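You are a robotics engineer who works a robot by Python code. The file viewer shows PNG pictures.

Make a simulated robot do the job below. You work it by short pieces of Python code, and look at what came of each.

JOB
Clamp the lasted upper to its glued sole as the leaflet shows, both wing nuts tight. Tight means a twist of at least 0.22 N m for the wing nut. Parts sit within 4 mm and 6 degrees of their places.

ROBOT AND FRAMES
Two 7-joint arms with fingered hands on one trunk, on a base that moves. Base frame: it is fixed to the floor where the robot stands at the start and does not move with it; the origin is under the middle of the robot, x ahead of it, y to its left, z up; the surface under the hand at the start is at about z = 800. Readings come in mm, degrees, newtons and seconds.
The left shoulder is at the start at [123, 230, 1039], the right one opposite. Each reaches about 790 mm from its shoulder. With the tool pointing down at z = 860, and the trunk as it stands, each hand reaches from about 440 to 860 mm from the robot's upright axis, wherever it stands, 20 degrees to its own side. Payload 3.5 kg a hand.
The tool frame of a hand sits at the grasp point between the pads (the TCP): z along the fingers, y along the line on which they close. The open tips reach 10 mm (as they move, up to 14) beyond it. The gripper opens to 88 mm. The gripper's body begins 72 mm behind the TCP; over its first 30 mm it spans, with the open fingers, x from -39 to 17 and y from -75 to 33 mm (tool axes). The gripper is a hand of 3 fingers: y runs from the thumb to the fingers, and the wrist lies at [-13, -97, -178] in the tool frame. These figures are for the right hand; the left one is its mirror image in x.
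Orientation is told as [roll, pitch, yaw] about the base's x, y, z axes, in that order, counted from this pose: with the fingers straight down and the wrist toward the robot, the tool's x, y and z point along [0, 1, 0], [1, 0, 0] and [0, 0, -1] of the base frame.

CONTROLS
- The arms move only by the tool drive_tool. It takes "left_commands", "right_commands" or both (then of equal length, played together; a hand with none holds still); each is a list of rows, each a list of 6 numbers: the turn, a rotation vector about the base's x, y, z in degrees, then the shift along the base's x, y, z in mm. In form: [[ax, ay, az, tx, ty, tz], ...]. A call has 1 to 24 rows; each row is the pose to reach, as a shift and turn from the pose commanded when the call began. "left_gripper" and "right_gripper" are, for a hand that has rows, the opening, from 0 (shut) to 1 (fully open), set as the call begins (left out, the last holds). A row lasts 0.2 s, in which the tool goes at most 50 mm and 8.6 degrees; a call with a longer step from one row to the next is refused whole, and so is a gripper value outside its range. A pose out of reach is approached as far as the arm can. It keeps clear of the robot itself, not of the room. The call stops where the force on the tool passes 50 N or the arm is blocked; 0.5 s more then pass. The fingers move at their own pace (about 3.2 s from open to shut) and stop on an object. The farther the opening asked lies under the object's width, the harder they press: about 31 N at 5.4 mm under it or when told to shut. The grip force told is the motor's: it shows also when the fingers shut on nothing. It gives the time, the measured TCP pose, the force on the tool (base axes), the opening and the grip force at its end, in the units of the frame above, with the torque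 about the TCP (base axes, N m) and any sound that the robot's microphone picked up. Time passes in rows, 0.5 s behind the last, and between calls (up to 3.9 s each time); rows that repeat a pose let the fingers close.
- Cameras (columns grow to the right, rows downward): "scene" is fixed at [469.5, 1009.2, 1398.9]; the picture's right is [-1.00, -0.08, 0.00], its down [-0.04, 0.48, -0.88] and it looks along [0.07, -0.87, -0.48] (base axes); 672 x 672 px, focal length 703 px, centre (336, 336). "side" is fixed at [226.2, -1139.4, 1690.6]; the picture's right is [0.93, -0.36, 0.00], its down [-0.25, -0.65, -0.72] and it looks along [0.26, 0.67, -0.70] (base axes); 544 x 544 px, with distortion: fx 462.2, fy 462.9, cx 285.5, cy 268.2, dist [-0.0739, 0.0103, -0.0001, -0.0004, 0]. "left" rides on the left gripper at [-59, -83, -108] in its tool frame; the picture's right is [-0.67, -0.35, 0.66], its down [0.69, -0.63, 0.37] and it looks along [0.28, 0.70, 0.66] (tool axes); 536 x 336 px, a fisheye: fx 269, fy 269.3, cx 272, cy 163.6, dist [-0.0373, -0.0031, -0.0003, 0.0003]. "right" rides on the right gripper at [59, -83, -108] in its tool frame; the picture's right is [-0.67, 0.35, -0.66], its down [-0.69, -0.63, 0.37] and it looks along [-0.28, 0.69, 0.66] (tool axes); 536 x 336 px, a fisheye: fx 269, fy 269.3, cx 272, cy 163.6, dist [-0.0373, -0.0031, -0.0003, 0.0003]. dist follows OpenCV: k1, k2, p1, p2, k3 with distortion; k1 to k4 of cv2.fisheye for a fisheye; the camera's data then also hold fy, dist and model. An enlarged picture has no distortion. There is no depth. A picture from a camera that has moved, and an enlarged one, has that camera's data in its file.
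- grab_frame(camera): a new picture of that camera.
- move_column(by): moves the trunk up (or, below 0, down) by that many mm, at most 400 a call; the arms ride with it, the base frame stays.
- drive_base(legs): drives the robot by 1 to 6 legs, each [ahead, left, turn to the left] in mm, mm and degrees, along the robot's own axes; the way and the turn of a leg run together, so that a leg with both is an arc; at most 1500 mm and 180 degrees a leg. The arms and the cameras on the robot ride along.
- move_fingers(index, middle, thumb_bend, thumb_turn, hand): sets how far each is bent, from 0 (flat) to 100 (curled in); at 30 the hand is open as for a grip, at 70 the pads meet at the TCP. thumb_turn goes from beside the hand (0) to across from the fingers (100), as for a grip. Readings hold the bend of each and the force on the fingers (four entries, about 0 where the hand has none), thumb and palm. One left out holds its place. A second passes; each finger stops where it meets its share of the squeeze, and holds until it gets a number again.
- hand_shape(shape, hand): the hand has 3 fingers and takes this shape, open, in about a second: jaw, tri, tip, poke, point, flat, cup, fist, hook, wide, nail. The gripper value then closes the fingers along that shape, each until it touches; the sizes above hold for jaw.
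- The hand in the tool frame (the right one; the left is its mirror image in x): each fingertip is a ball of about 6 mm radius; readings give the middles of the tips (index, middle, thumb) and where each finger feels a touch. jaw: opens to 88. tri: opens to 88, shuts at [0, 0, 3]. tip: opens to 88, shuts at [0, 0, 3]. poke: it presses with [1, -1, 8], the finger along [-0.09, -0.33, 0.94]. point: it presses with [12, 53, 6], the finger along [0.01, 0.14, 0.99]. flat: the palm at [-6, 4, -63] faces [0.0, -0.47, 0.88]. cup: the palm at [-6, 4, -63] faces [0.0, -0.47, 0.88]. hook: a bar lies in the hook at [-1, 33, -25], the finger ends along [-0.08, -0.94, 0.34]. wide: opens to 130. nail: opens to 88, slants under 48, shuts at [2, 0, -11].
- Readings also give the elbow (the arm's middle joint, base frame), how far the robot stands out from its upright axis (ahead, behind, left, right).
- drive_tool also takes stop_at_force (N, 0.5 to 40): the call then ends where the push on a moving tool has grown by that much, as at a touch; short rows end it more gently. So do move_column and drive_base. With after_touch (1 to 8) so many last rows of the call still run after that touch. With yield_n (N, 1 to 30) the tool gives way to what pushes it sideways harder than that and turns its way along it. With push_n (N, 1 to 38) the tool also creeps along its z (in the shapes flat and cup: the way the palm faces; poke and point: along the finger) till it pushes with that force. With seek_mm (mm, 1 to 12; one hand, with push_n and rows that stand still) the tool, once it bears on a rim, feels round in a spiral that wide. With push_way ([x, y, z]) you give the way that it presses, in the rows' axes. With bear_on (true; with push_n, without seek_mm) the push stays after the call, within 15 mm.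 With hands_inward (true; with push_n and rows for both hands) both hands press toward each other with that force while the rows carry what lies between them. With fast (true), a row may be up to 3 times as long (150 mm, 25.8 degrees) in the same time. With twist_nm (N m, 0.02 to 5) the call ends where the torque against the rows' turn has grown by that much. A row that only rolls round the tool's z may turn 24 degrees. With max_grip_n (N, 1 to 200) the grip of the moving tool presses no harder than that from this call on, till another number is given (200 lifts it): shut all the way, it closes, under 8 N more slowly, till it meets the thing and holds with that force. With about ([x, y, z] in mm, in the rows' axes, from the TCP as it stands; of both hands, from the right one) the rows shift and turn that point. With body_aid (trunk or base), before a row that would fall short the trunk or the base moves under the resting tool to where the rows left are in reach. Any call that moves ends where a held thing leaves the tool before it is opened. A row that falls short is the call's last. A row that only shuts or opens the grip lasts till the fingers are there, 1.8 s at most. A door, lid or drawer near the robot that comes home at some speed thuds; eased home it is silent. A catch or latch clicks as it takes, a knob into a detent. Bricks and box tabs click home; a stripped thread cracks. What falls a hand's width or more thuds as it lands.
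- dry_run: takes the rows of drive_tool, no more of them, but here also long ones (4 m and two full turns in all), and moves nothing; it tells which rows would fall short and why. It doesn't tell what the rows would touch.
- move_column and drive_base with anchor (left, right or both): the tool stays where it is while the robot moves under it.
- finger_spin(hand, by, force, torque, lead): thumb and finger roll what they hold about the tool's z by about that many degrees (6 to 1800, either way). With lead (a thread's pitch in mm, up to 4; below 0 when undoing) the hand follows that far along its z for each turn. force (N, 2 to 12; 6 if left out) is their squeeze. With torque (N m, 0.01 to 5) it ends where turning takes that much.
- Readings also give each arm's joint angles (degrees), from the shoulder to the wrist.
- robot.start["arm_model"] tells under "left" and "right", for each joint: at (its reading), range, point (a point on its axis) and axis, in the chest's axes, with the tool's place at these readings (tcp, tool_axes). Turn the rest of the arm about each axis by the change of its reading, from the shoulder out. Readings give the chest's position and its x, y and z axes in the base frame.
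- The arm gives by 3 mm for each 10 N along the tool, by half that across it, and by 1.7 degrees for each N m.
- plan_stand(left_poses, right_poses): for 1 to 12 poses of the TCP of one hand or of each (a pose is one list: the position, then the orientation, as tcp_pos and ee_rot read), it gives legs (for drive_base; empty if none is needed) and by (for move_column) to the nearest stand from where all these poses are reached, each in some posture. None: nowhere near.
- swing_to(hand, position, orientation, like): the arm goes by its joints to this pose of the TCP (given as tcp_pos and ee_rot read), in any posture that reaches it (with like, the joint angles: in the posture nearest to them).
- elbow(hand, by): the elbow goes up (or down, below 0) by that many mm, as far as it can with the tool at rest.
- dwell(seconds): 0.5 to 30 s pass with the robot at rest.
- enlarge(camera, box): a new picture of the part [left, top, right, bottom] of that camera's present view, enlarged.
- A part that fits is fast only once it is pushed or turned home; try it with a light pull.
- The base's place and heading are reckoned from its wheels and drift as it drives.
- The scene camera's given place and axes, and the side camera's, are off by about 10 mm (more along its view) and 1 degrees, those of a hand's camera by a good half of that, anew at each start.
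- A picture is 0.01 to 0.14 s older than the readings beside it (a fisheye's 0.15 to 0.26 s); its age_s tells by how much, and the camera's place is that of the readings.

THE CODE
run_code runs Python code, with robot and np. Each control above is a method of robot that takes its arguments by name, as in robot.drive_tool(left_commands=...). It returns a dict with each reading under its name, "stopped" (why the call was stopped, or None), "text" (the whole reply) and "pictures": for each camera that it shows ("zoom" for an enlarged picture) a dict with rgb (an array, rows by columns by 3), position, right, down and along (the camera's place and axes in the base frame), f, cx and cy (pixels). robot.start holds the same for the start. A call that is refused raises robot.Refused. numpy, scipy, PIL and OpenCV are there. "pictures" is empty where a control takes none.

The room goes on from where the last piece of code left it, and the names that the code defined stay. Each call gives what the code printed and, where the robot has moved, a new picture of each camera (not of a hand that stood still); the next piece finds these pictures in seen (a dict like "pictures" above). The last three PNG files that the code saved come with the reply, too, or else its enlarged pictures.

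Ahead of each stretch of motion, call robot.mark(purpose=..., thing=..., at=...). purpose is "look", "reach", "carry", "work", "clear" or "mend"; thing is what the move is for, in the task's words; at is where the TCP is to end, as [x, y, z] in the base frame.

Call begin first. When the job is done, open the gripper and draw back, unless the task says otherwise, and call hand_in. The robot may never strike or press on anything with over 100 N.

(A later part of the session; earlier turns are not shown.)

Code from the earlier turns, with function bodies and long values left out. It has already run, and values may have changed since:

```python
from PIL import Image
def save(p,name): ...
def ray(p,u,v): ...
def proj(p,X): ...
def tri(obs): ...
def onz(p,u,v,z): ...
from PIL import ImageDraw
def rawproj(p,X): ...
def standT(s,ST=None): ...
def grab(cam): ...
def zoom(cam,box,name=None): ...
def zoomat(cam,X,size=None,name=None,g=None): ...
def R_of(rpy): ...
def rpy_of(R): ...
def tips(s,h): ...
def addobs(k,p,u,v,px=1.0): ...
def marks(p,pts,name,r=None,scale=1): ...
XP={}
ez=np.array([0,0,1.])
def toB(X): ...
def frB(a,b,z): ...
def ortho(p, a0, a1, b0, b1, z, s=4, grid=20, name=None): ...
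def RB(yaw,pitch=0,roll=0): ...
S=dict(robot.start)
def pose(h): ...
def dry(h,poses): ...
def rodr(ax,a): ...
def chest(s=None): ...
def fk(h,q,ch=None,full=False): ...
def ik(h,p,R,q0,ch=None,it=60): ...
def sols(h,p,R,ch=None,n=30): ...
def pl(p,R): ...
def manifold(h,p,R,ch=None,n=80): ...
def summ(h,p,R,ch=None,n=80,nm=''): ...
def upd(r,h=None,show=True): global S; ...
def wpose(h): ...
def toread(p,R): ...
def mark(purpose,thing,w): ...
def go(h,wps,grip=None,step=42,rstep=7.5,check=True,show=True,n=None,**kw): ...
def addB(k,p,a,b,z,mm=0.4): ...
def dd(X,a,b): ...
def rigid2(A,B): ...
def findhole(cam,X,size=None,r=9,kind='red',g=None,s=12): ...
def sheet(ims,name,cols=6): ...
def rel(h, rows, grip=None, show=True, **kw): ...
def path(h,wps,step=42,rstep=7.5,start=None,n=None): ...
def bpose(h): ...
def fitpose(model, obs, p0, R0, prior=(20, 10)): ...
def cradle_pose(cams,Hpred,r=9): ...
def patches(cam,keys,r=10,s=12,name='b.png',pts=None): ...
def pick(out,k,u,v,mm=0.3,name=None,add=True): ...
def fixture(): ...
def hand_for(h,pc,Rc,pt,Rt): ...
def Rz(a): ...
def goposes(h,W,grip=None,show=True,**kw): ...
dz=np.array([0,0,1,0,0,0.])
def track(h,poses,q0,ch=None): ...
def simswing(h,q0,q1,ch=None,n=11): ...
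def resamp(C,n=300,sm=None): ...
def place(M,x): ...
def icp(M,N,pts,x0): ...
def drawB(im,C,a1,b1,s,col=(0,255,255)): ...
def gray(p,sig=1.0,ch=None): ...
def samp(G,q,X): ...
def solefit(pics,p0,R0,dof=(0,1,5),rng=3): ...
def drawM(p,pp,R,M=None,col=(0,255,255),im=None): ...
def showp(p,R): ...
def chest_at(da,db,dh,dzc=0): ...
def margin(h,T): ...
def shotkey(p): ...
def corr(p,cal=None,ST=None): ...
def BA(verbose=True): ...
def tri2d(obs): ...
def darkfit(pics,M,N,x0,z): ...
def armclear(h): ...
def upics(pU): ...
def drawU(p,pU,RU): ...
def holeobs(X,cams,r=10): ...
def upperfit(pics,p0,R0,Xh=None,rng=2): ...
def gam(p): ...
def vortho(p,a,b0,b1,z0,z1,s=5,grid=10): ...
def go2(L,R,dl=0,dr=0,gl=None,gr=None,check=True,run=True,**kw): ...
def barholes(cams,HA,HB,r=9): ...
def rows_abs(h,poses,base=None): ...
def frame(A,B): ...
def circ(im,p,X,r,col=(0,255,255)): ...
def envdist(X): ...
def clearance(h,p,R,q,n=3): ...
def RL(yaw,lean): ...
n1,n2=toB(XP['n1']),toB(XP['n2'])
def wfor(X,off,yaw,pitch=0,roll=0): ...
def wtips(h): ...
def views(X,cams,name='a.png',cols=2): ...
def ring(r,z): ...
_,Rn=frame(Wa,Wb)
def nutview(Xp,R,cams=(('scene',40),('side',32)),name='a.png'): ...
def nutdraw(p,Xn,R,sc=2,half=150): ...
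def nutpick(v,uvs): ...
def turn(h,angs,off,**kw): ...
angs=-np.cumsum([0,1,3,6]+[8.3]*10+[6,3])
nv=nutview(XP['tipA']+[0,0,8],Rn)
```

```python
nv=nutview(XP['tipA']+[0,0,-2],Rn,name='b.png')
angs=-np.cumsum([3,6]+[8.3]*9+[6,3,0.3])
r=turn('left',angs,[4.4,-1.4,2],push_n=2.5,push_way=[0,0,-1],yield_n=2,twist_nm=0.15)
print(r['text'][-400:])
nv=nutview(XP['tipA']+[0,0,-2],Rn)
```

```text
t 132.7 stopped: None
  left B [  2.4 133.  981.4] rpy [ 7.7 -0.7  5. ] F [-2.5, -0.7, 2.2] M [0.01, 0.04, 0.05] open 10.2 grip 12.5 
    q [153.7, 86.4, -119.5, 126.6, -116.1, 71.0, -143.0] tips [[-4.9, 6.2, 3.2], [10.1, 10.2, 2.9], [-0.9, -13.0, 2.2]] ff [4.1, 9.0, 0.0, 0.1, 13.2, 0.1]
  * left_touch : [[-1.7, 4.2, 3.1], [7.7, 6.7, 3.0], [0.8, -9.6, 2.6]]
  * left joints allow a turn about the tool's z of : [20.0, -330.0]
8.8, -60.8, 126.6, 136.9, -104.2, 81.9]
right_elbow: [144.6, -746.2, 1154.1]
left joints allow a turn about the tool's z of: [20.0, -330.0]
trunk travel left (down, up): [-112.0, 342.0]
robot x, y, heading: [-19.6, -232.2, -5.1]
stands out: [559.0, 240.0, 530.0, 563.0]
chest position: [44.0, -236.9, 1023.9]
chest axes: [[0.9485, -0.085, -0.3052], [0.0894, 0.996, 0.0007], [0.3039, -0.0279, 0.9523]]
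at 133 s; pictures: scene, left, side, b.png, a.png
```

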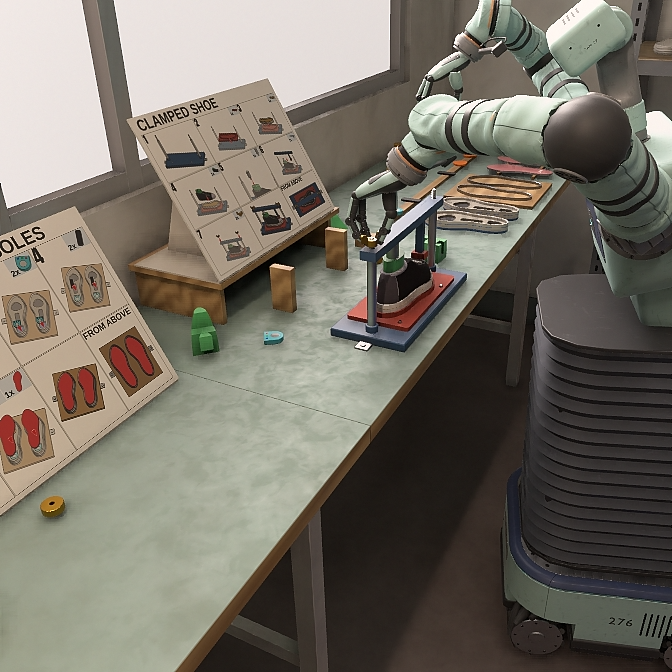

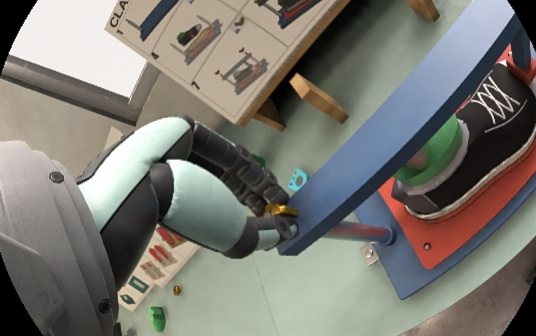

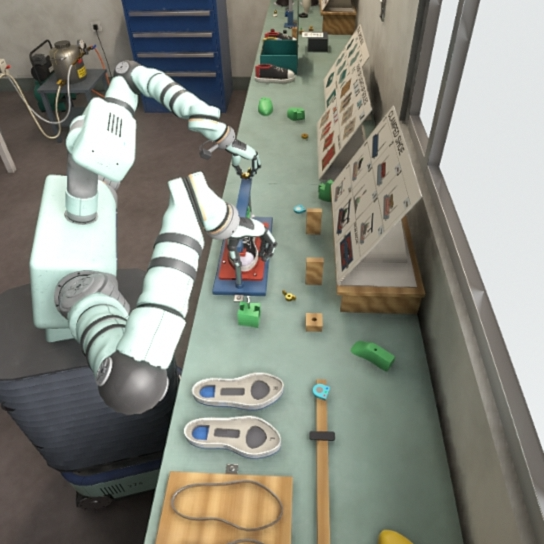

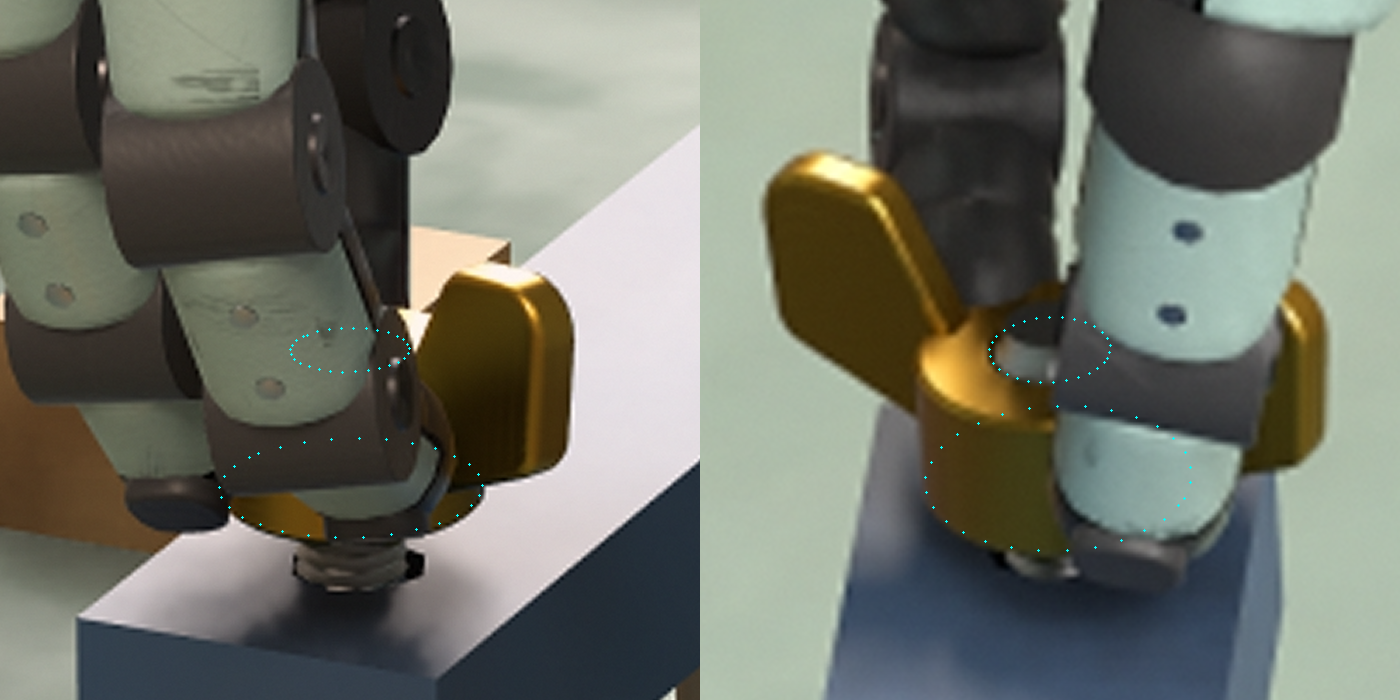

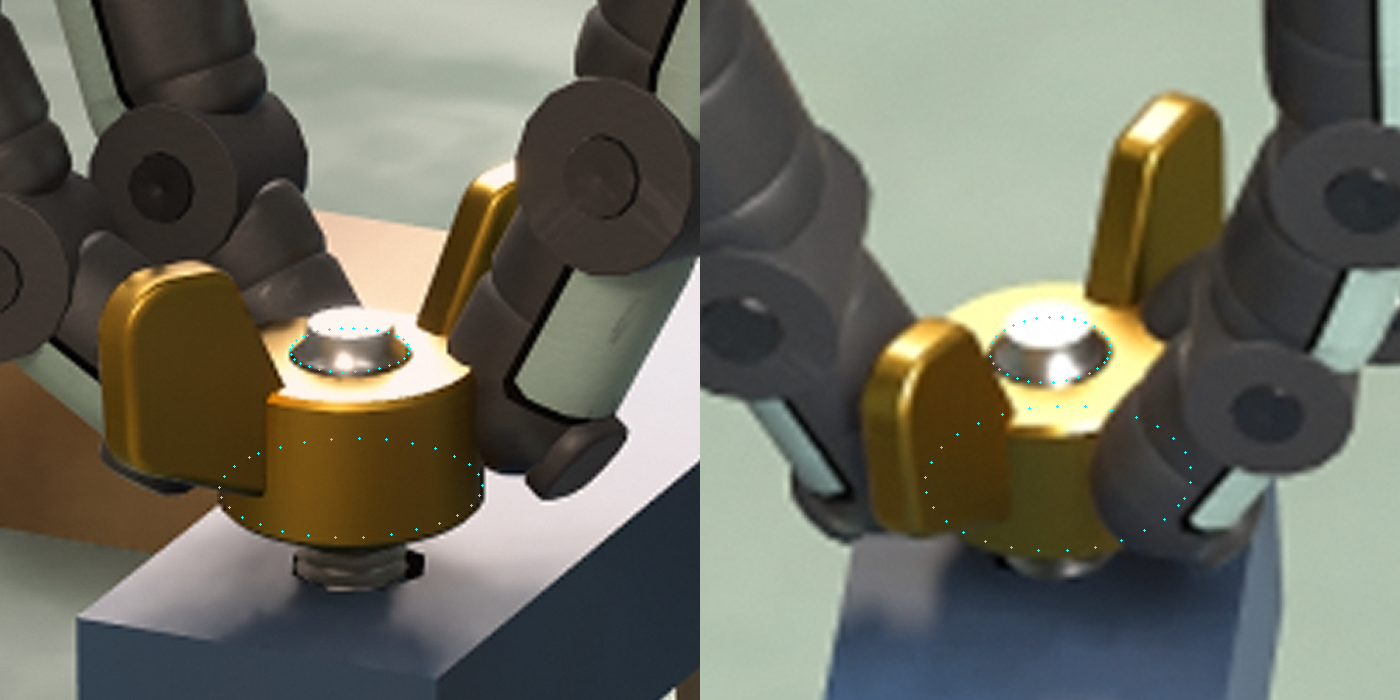

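```python
XnA=nutpick(nv,[(351,352),(1050,352)]);Wa=nutpick(nv,[(170,268),(1163,112)]);c=bpose('left')
v=toB(Wa)-toB(XP['tipA']);wingA=np.degrees(np.arctan2(v[1],v[0]));print(wingA)
wg2=wfor(frB(n2[0],n2[1],807.2),[-1.3,0,3],56,-1,0);print(wg2)
Rw=[(115,-215,960,50),wg2+65*dz,wg2+30*dz]
ps=path('right',Rw+[wg2]);T=track('right',[toread(*x) for x in ps],S['right_joint angles'])
for (p,R),t in list(zip(ps,T))[::2]: print(np.round(toB(p)),round(t[7]),round(t[10]),clearance('right',p,R,t[:7]))
tA=toB(XP['tipA']);tB=toB(XP['tipB'])
def onring(t,ang,r,z): return frB(t[0]+r*np.cos(np.radians(ang)),t[1]+r*np.sin(np.radians(ang)),z)
wL=wfor(onring(tA,wingA+70,17,1022),[-12,52,0],45,8,0);print(wL)
Lw=[c+28*dz,wL]
go2(path('left',Lw,step=18,rstep=6),path('right',Rw),run=False)
mark('clear','wing nut',wL)
rel('left',[[0,0,0,0.5]],grip=0.42,show=False,max_grip_n=200);print(S['left_opening'],S['left_finger forces'])
mark('reach','second wing nut',wg2)
go2(path('left',Lw,step=18,rstep=6),path('right',Rw))
print(clearance('right',*wpose('right'),S['right_joint angles']))
pb=patches('right',['n2'],name='b.png')
X=wpose('right')[0]-[0,0,12]
sheet([marks(zoomat(c,X,s),wtips('right'),None,6) for c,s in(('scene',56),('side',48))],'c.png');nv=nutview(XP['tipA']+[0,0,-2],Rn)
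```

```text
[  1.8 137.9 982.2] [0. 0.]
[  8.9 152.5 992.5] [0.1 0.1]
64.16674118203882
[ 131.  -164.3  810.2   56.    -1.     0. ]
[  65. -314. 1079.] 0 1151 [(200, 'fing', 'bar'), (232, 'thumb', 'studB'), (259, 'cam', 'studB')]
[  89. -272. 1034.] 0 1138 [(152, 'fing', 'bar'), (179, 'thumb', 'bar'), (206, 'cam', 'studB')]
[ 110. -226.  976.] 0 1112 [(115, 'fing', 'bar'), (124, 'thumb', 'bar'), (142, 'cam', 'studB')]
[ 126. -181.  917.] 0 1077 [(70, 'fing', 'restB'), (78, 'cam', 'studB'), (90, 'thumb', 'bar')]
[ 131. -164.  844.] 0 1035 [(23, 'fing', 'restB'), (37, 'cam', 'bar'), (49, 'thumb', 'green')]
[ 131. -164.  811.] 0 1015 [(23, 'fing', 'restB'), (30, 'thumb', 'green'), (40, 'cam', 'bar')]
[ -54.9  122.2 1029.2   45.     8.     0. ]
36.9 [0.0, 0.0, 0.0, 0.0, 0.0, 0.1]
t 137.2 stopped: None
  left B [ -54.7  121.5 1029.3] rpy [-0.1  8.2 44.9] F [-0.3, -0.4, 0.1] M [-0.03, -0.02, -0.01] open 37.3 grip 0.0 
    q [151.2, 86.1, -101.2, 125.6, -117.4, 111.6, -123.8] tips [[-5.4, 25.3, 2.6], [10.1, 25.5, 4.4], [0.2, -24.9, 2.5]] ff [0.0, 0.0, 0.0, 0.0, 0.1, 0.1]
  right B [ 130.5 -164.7  839.1] rpy [-0.1 -1.  56.1] F [-0.7, -0.4, 0.5] M [0.02, 0.0, 0.0] open 35.8 grip 0.0 
    q [89.8, 67.4, -67.6, 117.7, 84.6, -65.7, 57.1] tips [[5.0, 23.6, 2.9], [-8.6, 24.8, 4.8], [1.2, -25.0, 2.7]] ff [0.0, 0.0, 0.1, 0.0, 0.0, 0.0]
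  * left joints allow a turn about the tool's z of : [50.0, -290.0]
  * right joints allow a turn about the tool's z of : [80.0, -110.0]
[(23, 'fing', 'restB'), (37, 'cam', 'bar'), (45, 'thumb', 'green')]
at 137 s; pictures: scene, right, left, side, b.png, c.png, a.png
```

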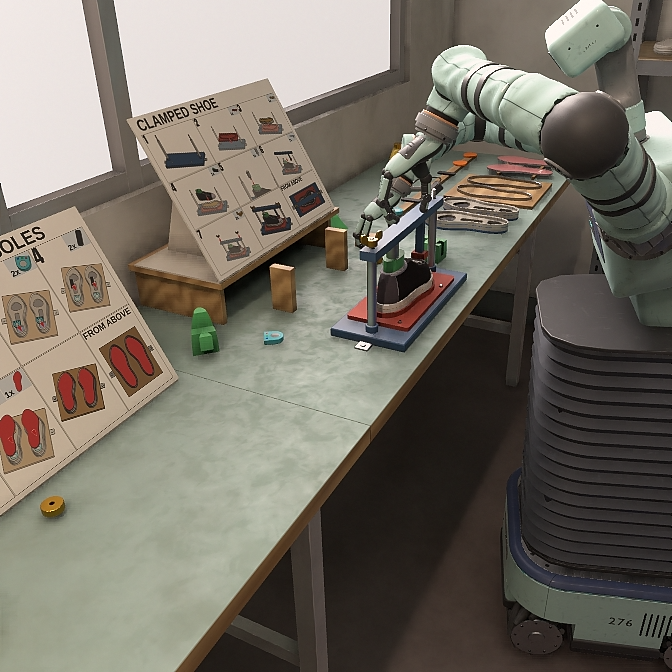

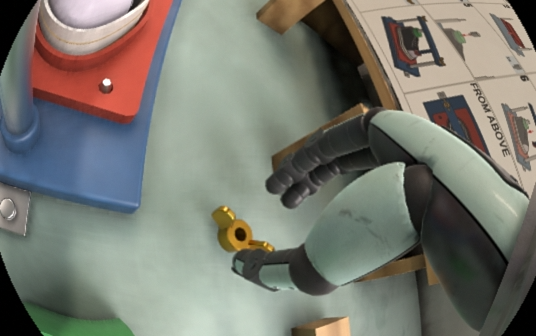

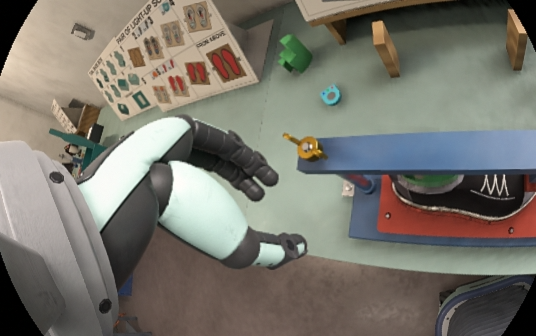

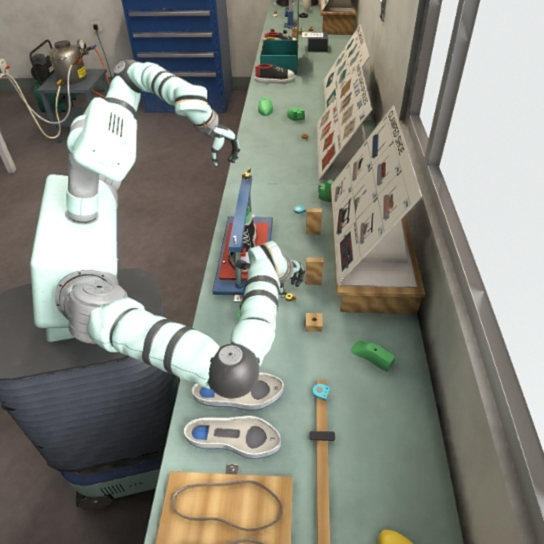

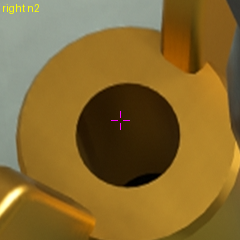

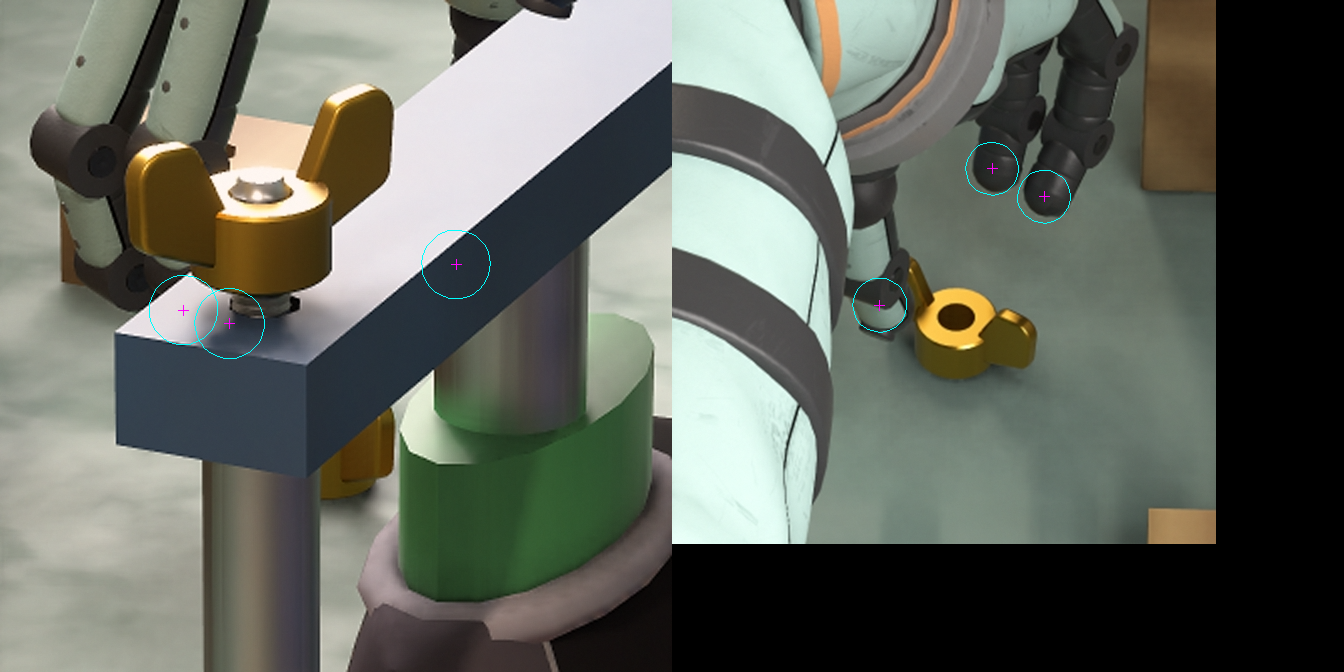

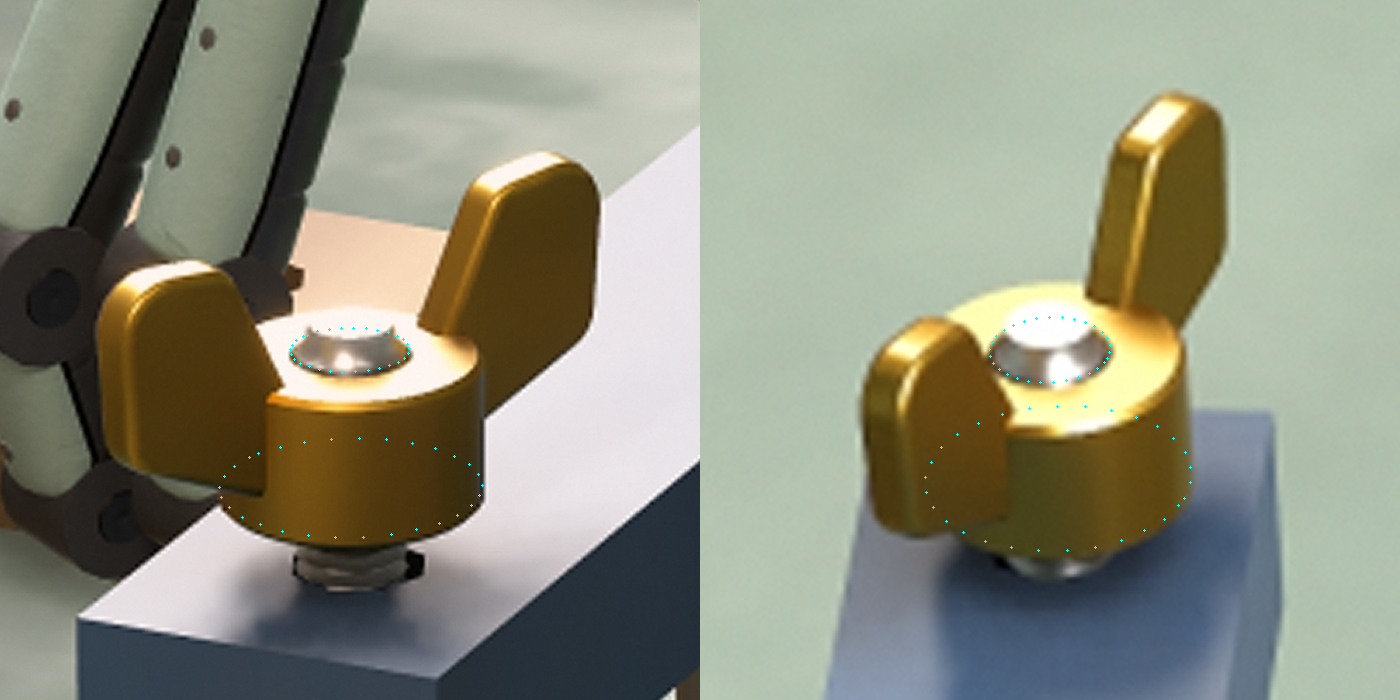

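```python
wg2b=wg2+np.array([-0.8,-0.4,0,0,0,0])
goposes('right',[wg2b+k*dz for k in(24,19,14,10,6.5,4,2,0.5,-0.7,-1.7)],stop_at_force=2.5)
print(toB(np.array(wtips('right'))))
if bpose('right')[2]<812.5:
    rel('right',[[0,0,0,0.4]]*3,grip=0.0,max_grip_n=14)
pics=views(XP['n2'],(('side',32),('right',100)))
```

```text
t 139.9 stopped: stopped in row 10 (right hand): the force on the tool changed by as much as was asked; the commanded pose now lies on the row's line, as far along as the tool got
  right B [ 132.  -165.   810.1] rpy [-0.2 -1.  55.6] F [0.5, 1.5, 1.5] M [-0.01, 0.01, -0.01] open 35.5 grip 0.1 
    q [86.3, 66.0, -68.4, 117.0, 79.5, -63.8, 57.7] tips [[5.0, 23.6, 2.9], [-8.6, 24.8, 4.8], [1.2, -25.0, 2.7]] ff [0.0, 0.0, 0.1, 0.1, 1.1, 0.0]
  * right_touch : [None, None, [3.6, -28.7, 10.3]]
  * right joints allow a turn about the tool's z of : [80.0, -120.0]
  * stopped in row 10 (right hand) : the force on the tool changed by as much as was asked; the commanded pose now lies on the row's line, as far along as the tool got
[[ 141.3 -142.7  807.6]
 [ 153.2 -149.3  805.8]
 [ 117.  -184.9  807. ]]
t 141.9 stopped: None
  right B [ 132.  -164.9  809.9] rpy [-0.2 -1.  55.6] F [0.9, 0.2, 0.8] M [0.02, 0.02, 0.01] open 10.6 grip 10.0 
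    q [86.3, 66.0, -68.4, 117.0, 79.4, -63.7, 57.7] tips [[4.7, 12.3, 3.0], [-9.9, 7.5, 3.7], [-0.3, -13.5, 2.1]] ff [8.0, 2.8, 0.1, 0.1, 9.6, 0.0]
  * left_mean force : [-0.2, 0.06, 0.51]
  * right_mean force : [-0.09, 0.22, 0.73]
  * right_touch : [[4.5, 8.5, 2.9], [-6.6, 6.0, 2.9], [2.0, -10.2, 2.6]]
  * right joints allow a turn about the tool's z of : [80.0, -120.0]
at 142 s; pictures: scene, right, side, a.png
```

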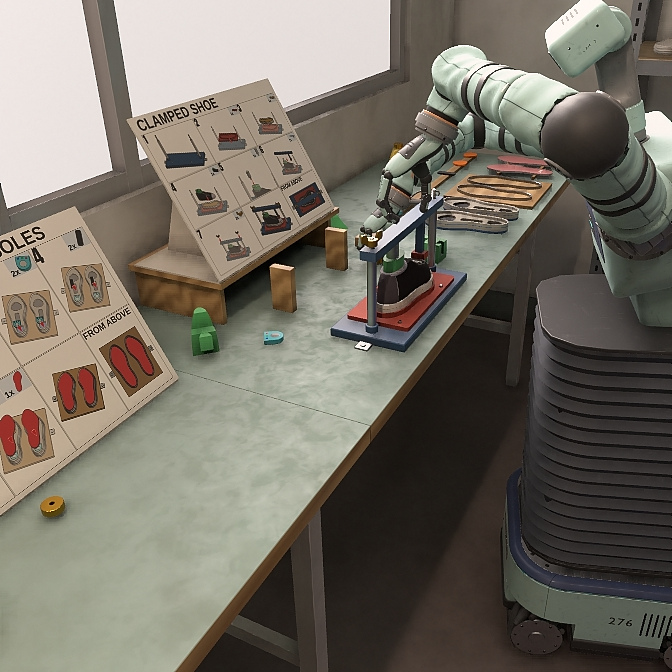

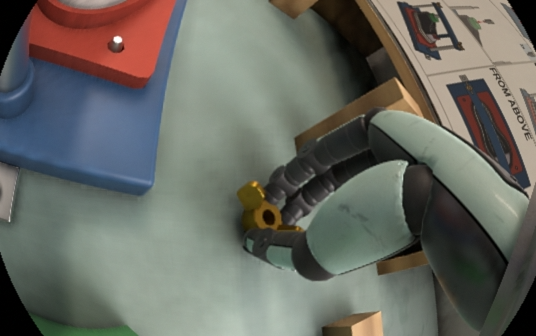

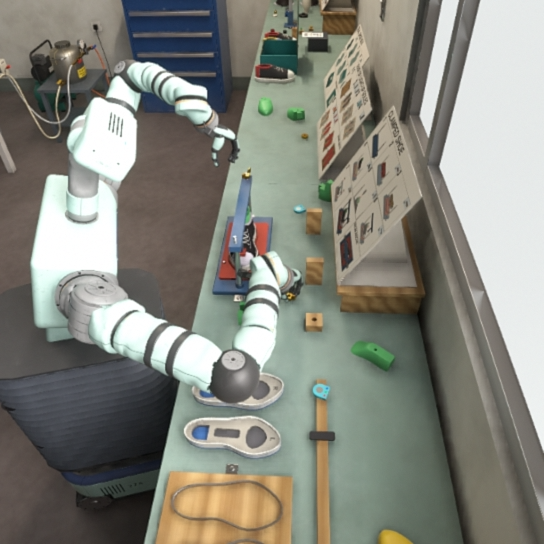

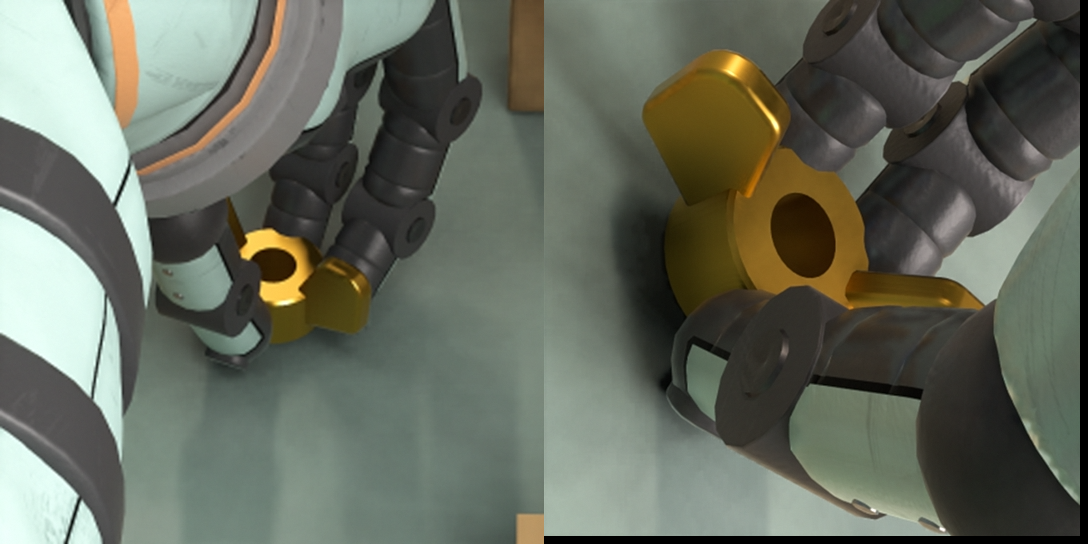

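```python
c=bpose('right');offR=[1.0,-0.4,-1.3]
w=wfor(XP['tipB']+[0,0,11+5.5],offR,62,c[4],c[5]);print(w)
Rw=[c+45*dz,(105,-165,950,57,c[4],c[5]),(45,-150,1012,60,c[4],c[5]),w+np.array([3,-1,12,0,0,0]),w]
ps=path('right',Rw,step=32);T=track('right',[toread(*x) for x in ps],S['right_joint angles'])
for (p,R),t in list(zip(ps,T))[::1]: print(np.round(toB(p)),round(t[7]),round(t[10]),clearance('right',p,R,t[:7]))
stroke=[wfor(XP['tipB']-[0,0,2],offR,y,c[4],c[5]) for y in (62,30,0,-15,-30,-45,-60)]
r=dry('right',[toread(*x) for x in ps]+[toread(frB(*x[:3]),RB(*x[3:])) for x in stroke]);print(len(ps))
mark('carry','second wing nut',w-18*dz)
go('right',Rw,step=32)
mark('reach','wing nut',wL-35*dz)
upd(robot.hand_shape(shape='point',hand='left'),'left')
pics=views(XP['tipB']+[0,0,12],(('scene',40),('side',40),('right',110)))
save(zoomat('scene',wpose('left')[0]+[20,20,0],100),'b.png')
```

```text
[   2.5 -137.8  999.5   62.    -1.    -0.2]
[ 132. -165.  820.] 0 1018 [(23, 'fing', 'restB'), (35, 'thumb', 'green'), (37, 'cam', 'bar')]
[ 132. -165.  841.] 0 1030 [(23, 'fing', 'restB'), (37, 'cam', 'bar'), (47, 'thumb', 'green')]
[ 131. -165.  870.] 0 1046 [(28, 'fing', 'restB'), (41, 'cam', 'bar'), (70, 'thumb', 'green')]
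[ 125. -165.  899.] 0 1062 [(49, 'fing', 'restB'), (57, 'cam', 'bar'), (82, 'thumb', 'bar')]
[ 116. -165.  926.] 0 1078 [(75, 'cam', 'studB'), (75, 'fing', 'restB'), (76, 'thumb', 'bar')]
[ 104. -165.  953.] 0 1093 [(75, 'thumb', 'bar'), (90, 'fing', 'bar'), (95, 'cam', 'studB')]
[  89. -162.  978.] 0 1107 [(80, 'thumb', 'bar'), (84, 'fing', 'bar'), (112, 'flange', 'studB')]
[  71. -157.  999.] 0 1121 [(80, 'fing', 'studB'), (83, 'thumb', 'studB'), (120, 'flange', 'studB')]
[  46. -150. 1012.] 0 1132 [(71, 'fing', 'studB'), (82, 'thumb', 'studB'), (123, 'flange', 'studB')]
[  18. -142. 1012.] 0 1139 [(60, 'fing', 'studB'), (77, 'thumb', 'studB'), (119, 'flange', 'studB')]
[   3. -138. 1007.] 0 1141 [(55, 'fing', 'studB'), (72, 'thumb', 'studB'), (113, 'flange', 'studB')]
[   3. -138. 1000.] 0 1138 [(49, 'fing', 'studB'), (65, 'thumb', 'studB'), (106, 'flange', 'studB')]
[   2. -138. 1000.] 0 1138 [(49, 'fing', 'studB'), (65, 'thumb', 'studB'), (106, 'flange', 'studB')]
right hand would fall short: row 20 (row 20: joint 1, 7 at its end (1 is at the shoulder); short by 1.0 mm and 13.0 degrees; another posture of the arm reaches the last pose; with body_aid the robot looks for a place from which the rows are in reach)
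right fingertips at the last pose, as now bent (base frame): [[411.0, -320.0, 978.0], [396.0, -317.0, 978.0], [403.0, -296.0, 979.0]]
13
t 144.8 stopped: None
  right B [   1.6 -139.4  999.6] rpy [ 0.1 -1.  62.1] F [0.6, 0.7, -0.4] M [-0.05, -0.01, -0.03] open 10.0 grip 9.3 
    q [117.0, 67.4, -62.4, 129.8, 113.5, -82.5, 74.7] tips [[4.7, 12.3, 3.0], [-9.1, 6.9, 2.6], [-0.3, -13.5, 2.1]] ff [8.0, 3.0, 0.0, 0.0, 8.6, 0.0]
  * right_touch : [[3.9, 8.9, 3.6], [-4.9, 6.2, 3.5], [1.6, -8.5, 2.8]]
  * right joints allow a turn about the tool's z of : [100.0, -80.0]
t 146.4 stopped: None
  left B [ -54.7  121.7 1029.2] rpy [-0.1  8.2 44.9] F [0.1, -0.2, 0.8] M [0.02, 0.0, 0.02] open 0.0 grip 0.0 
    q [151.2, 86.1, -101.2, 125.6, -117.4, 111.6, -123.8] tips [[-10.8, 55.2, -0.5], [8.3, -6.1, -45.8], [-16.5, 28.0, -21.8]] ff [0.1, 0.0, 0.0, 0.0, 0.0, 0.1]
  * right_touch : [[3.5, 8.7, 3.5], [-4.9, 5.7, 3.1], [2.6, -9.2, 3.2]]
at 146 s; pictures: scene, right, left, side, a.png, b.png
```

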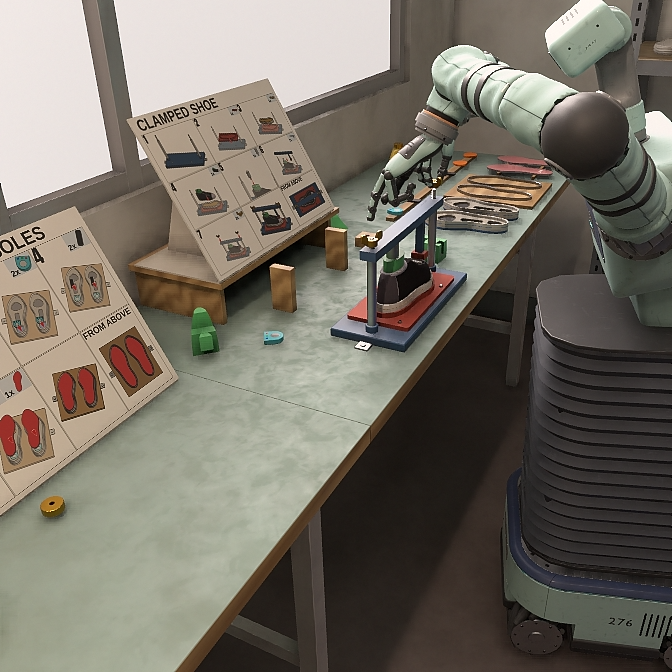

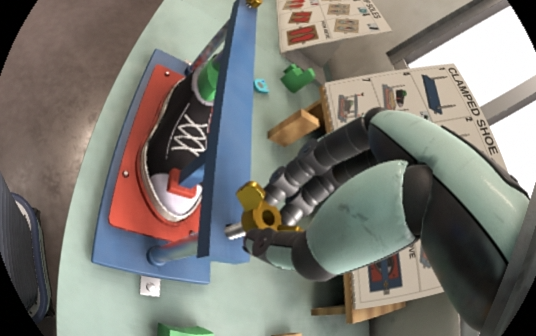

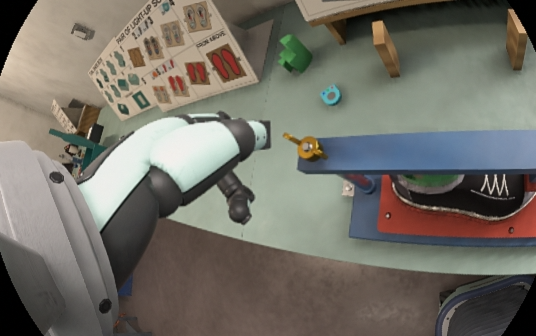

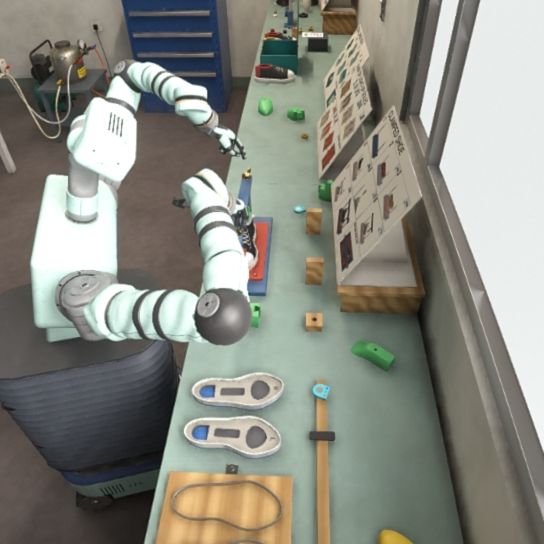

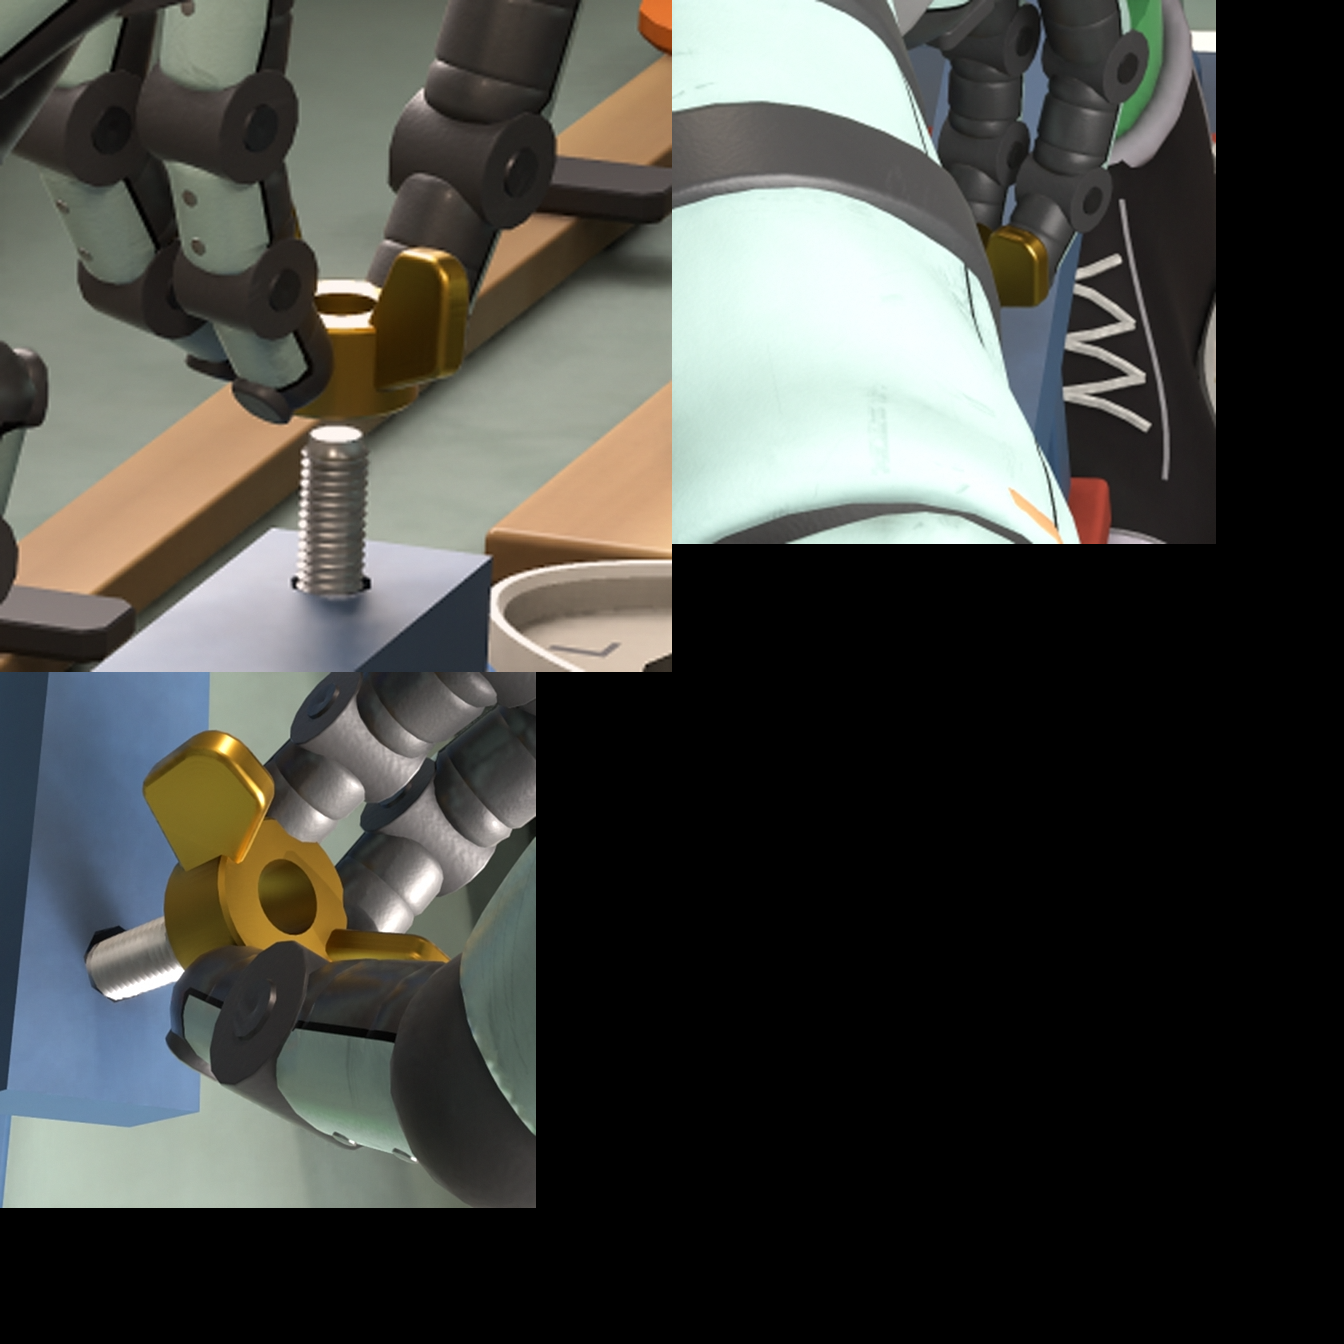

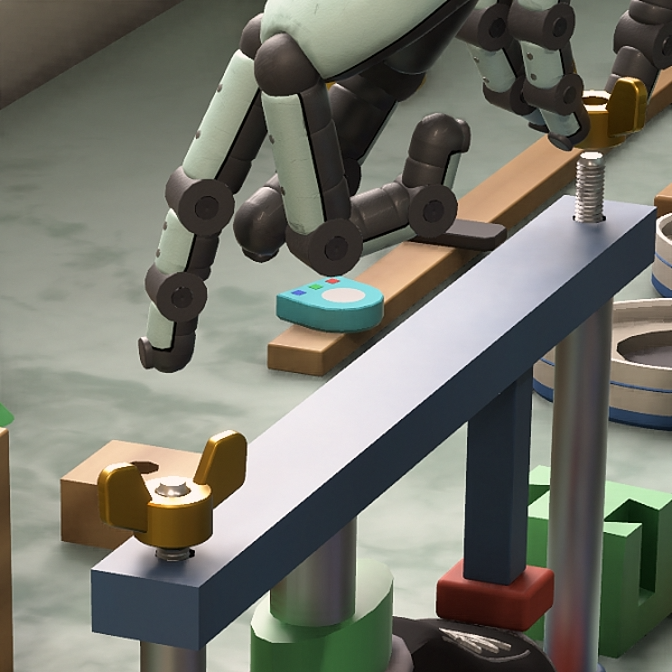

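```python
pb=patches('right',['p1','p2'],name='b.png')
def studdraw(v,T,name='a.png',R=None):
    ps,Xp=v;ims=[]
    for p in ps:
        im=nutdraw(p,Xp,np.eye(3) if R is None else R);q=corr(p);c=proj(q,Xp);half=25*q['f']/np.linalg.norm(Xp-q['position']);sc=350/half;d=ImageDraw.Draw(im)
        u=np.cross(T-q['position'],ez);u/=np.linalg.norm(u)
        for s in(-4,4):
            for x,y in (proj(q,np.array([T+s*u-k*ez for k in np.arange(0,18,1.5)]))-c+half)*sc: d.ellipse([x-1,y-1,x+1,y+1],fill=(255,0,255))
        ims.append(im)
    sheet(ims,name)
camsB=(('scene',30),('right',110))
nv=nutview(XP['tipB']+[0,0,16.5],np.eye(3),camsB);studdraw(nv,XP['tipB'])
```

```text
at 146 s; pictures: b.png, a.png
```

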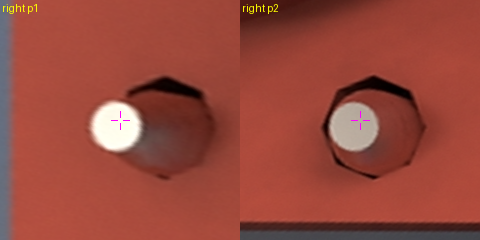

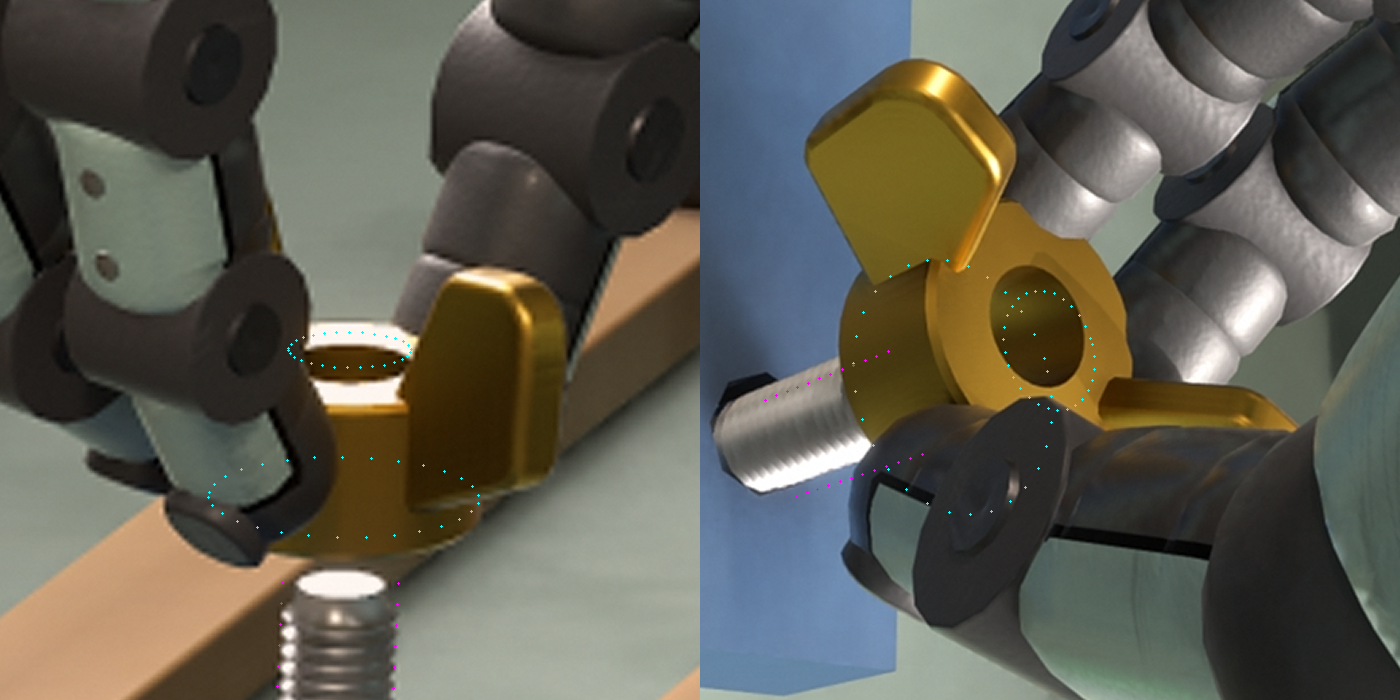

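```python
rel('right',[[0,0.7,-0.65,-z] for z in(1.5,3,4.2,5.2,6.2,7.4,9,11,13,15,16.5,17.7,18.7,19.5)],stop_at_force=2.5)
zz=bpose('right')[2]
nv=nutview(XP['tipB']+[0,0,16+zz-999.6],np.eye(3),camsB);studdraw(nv,XP['tipB'])
```

```text
t 148.4 stopped: stopped in row 8 (right hand): the force on the tool changed by as much as was asked; the commanded pose now lies on the row's line, as far along as the tool got
  right B [   2.6 -138.2  992.7] rpy [ 0.1 -1.  62.2] F [-0.1, 1.0, -0.3] M [-0.01, -0.04, -0.02] open 9.4 grip 9.2 
    q [116.0, 67.4, -62.7, 130.2, 112.2, -82.0, 74.7] tips [[4.5, 10.7, 2.3], [-9.1, 8.6, 2.6], [0.4, -13.6, 3.1]] ff [8.6, 3.3, 0.0, 0.1, 8.6, 0.0]
  * right_touch : [[3.3, 8.1, 2.2], [-5.3, 6.3, 2.8], [1.7, -9.2, 2.9]]
  * right joints allow a turn about the tool's z of : [100.0, -80.0]
  * stopped in row 8 (right hand) : the force on the tool changed by as much as was asked; the commanded pose now lies on the row's line, as far along as the tool got
at 148 s; pictures: scene, right, side, a.png
```

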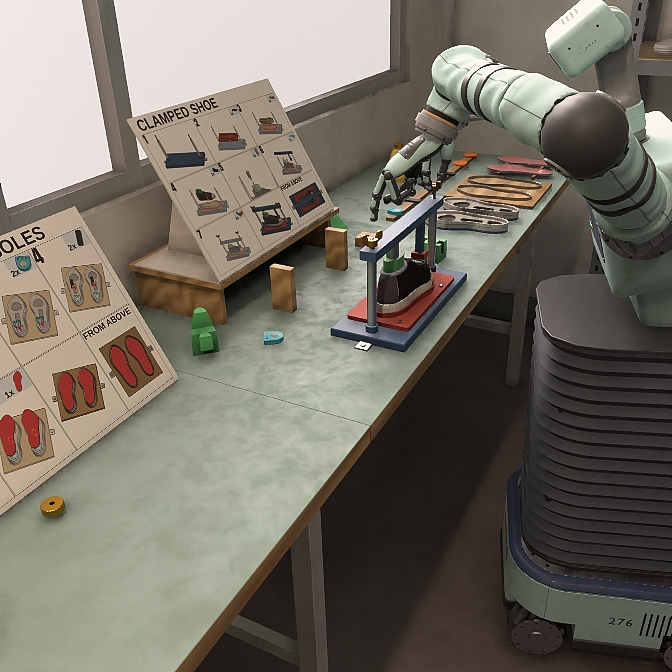

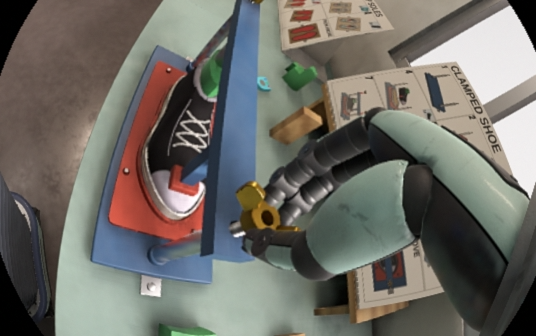

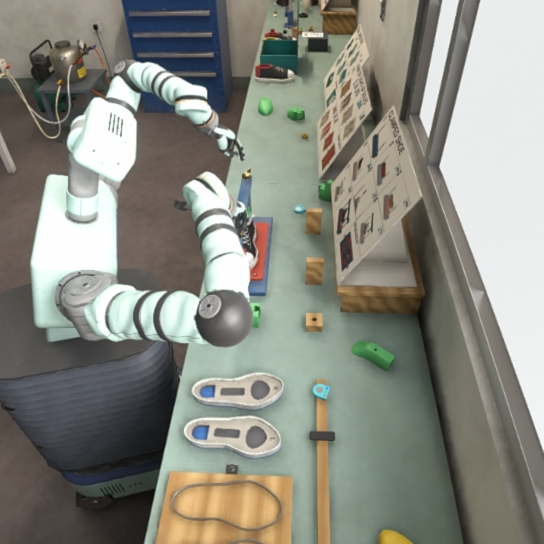

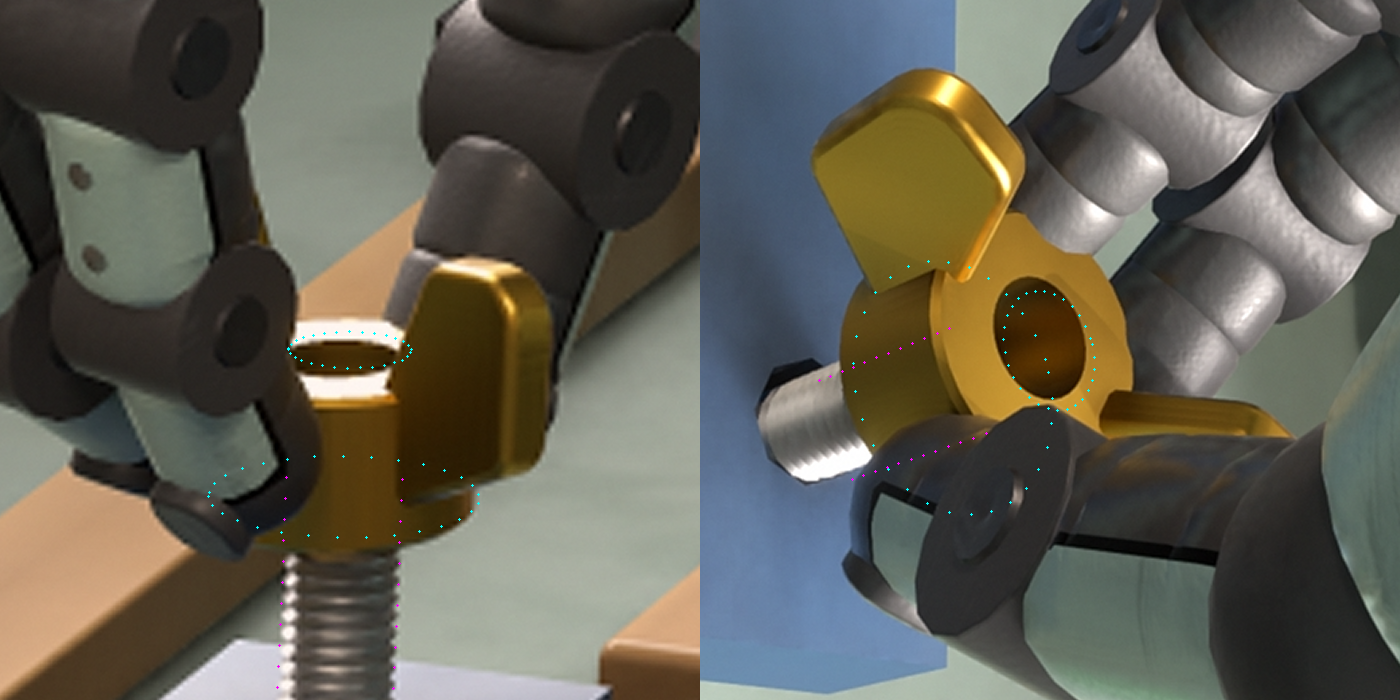

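```python
mark('work','second wing nut',bpose('right')-11*dz)
angs=-np.cumsum([0.5,1,1.5,2,2.5,3,3,4,4,5,6,7,8,8,8,8,8,7,6,3,0.3])
r=turn('right',angs,[0.8,-0.8,2],push_n=2.5,push_way=[0,0,-1],yield_n=2,twist_nm=0.15)
zz=bpose('right')[2]
nv=nutview(XP['tipB']+[0,0,16+zz-999.6],np.eye(3),camsB);studdraw(nv,XP['tipB'])
```

```text
t 152.9 stopped: None
  right B [   1.3 -140.3  980.6] rpy [ -0.2  -1.2 -33.8] F [-4.1, 1.7, 2.9] M [-0.02, 0.03, 0.02] open 9.1 grip 13.9 
    q [162.2, 37.5, -111.0, 114.3, 147.3, -105.1, 173.9] tips [[5.9, 10.0, 2.9], [-8.7, 6.0, 2.5], [-0.6, -14.1, 2.5]] ff [10.5, 3.8, 0.0, 0.0, 14.9, 0.0]
  * right_touch : [[3.9, 6.8, 2.2], [-4.6, 4.6, 2.9], [1.1, -10.7, 2.0]]
  * right joints allow a turn about the tool's z of : [10.0, -180.0]
at 153 s; pictures: scene, right, side, a.png
```

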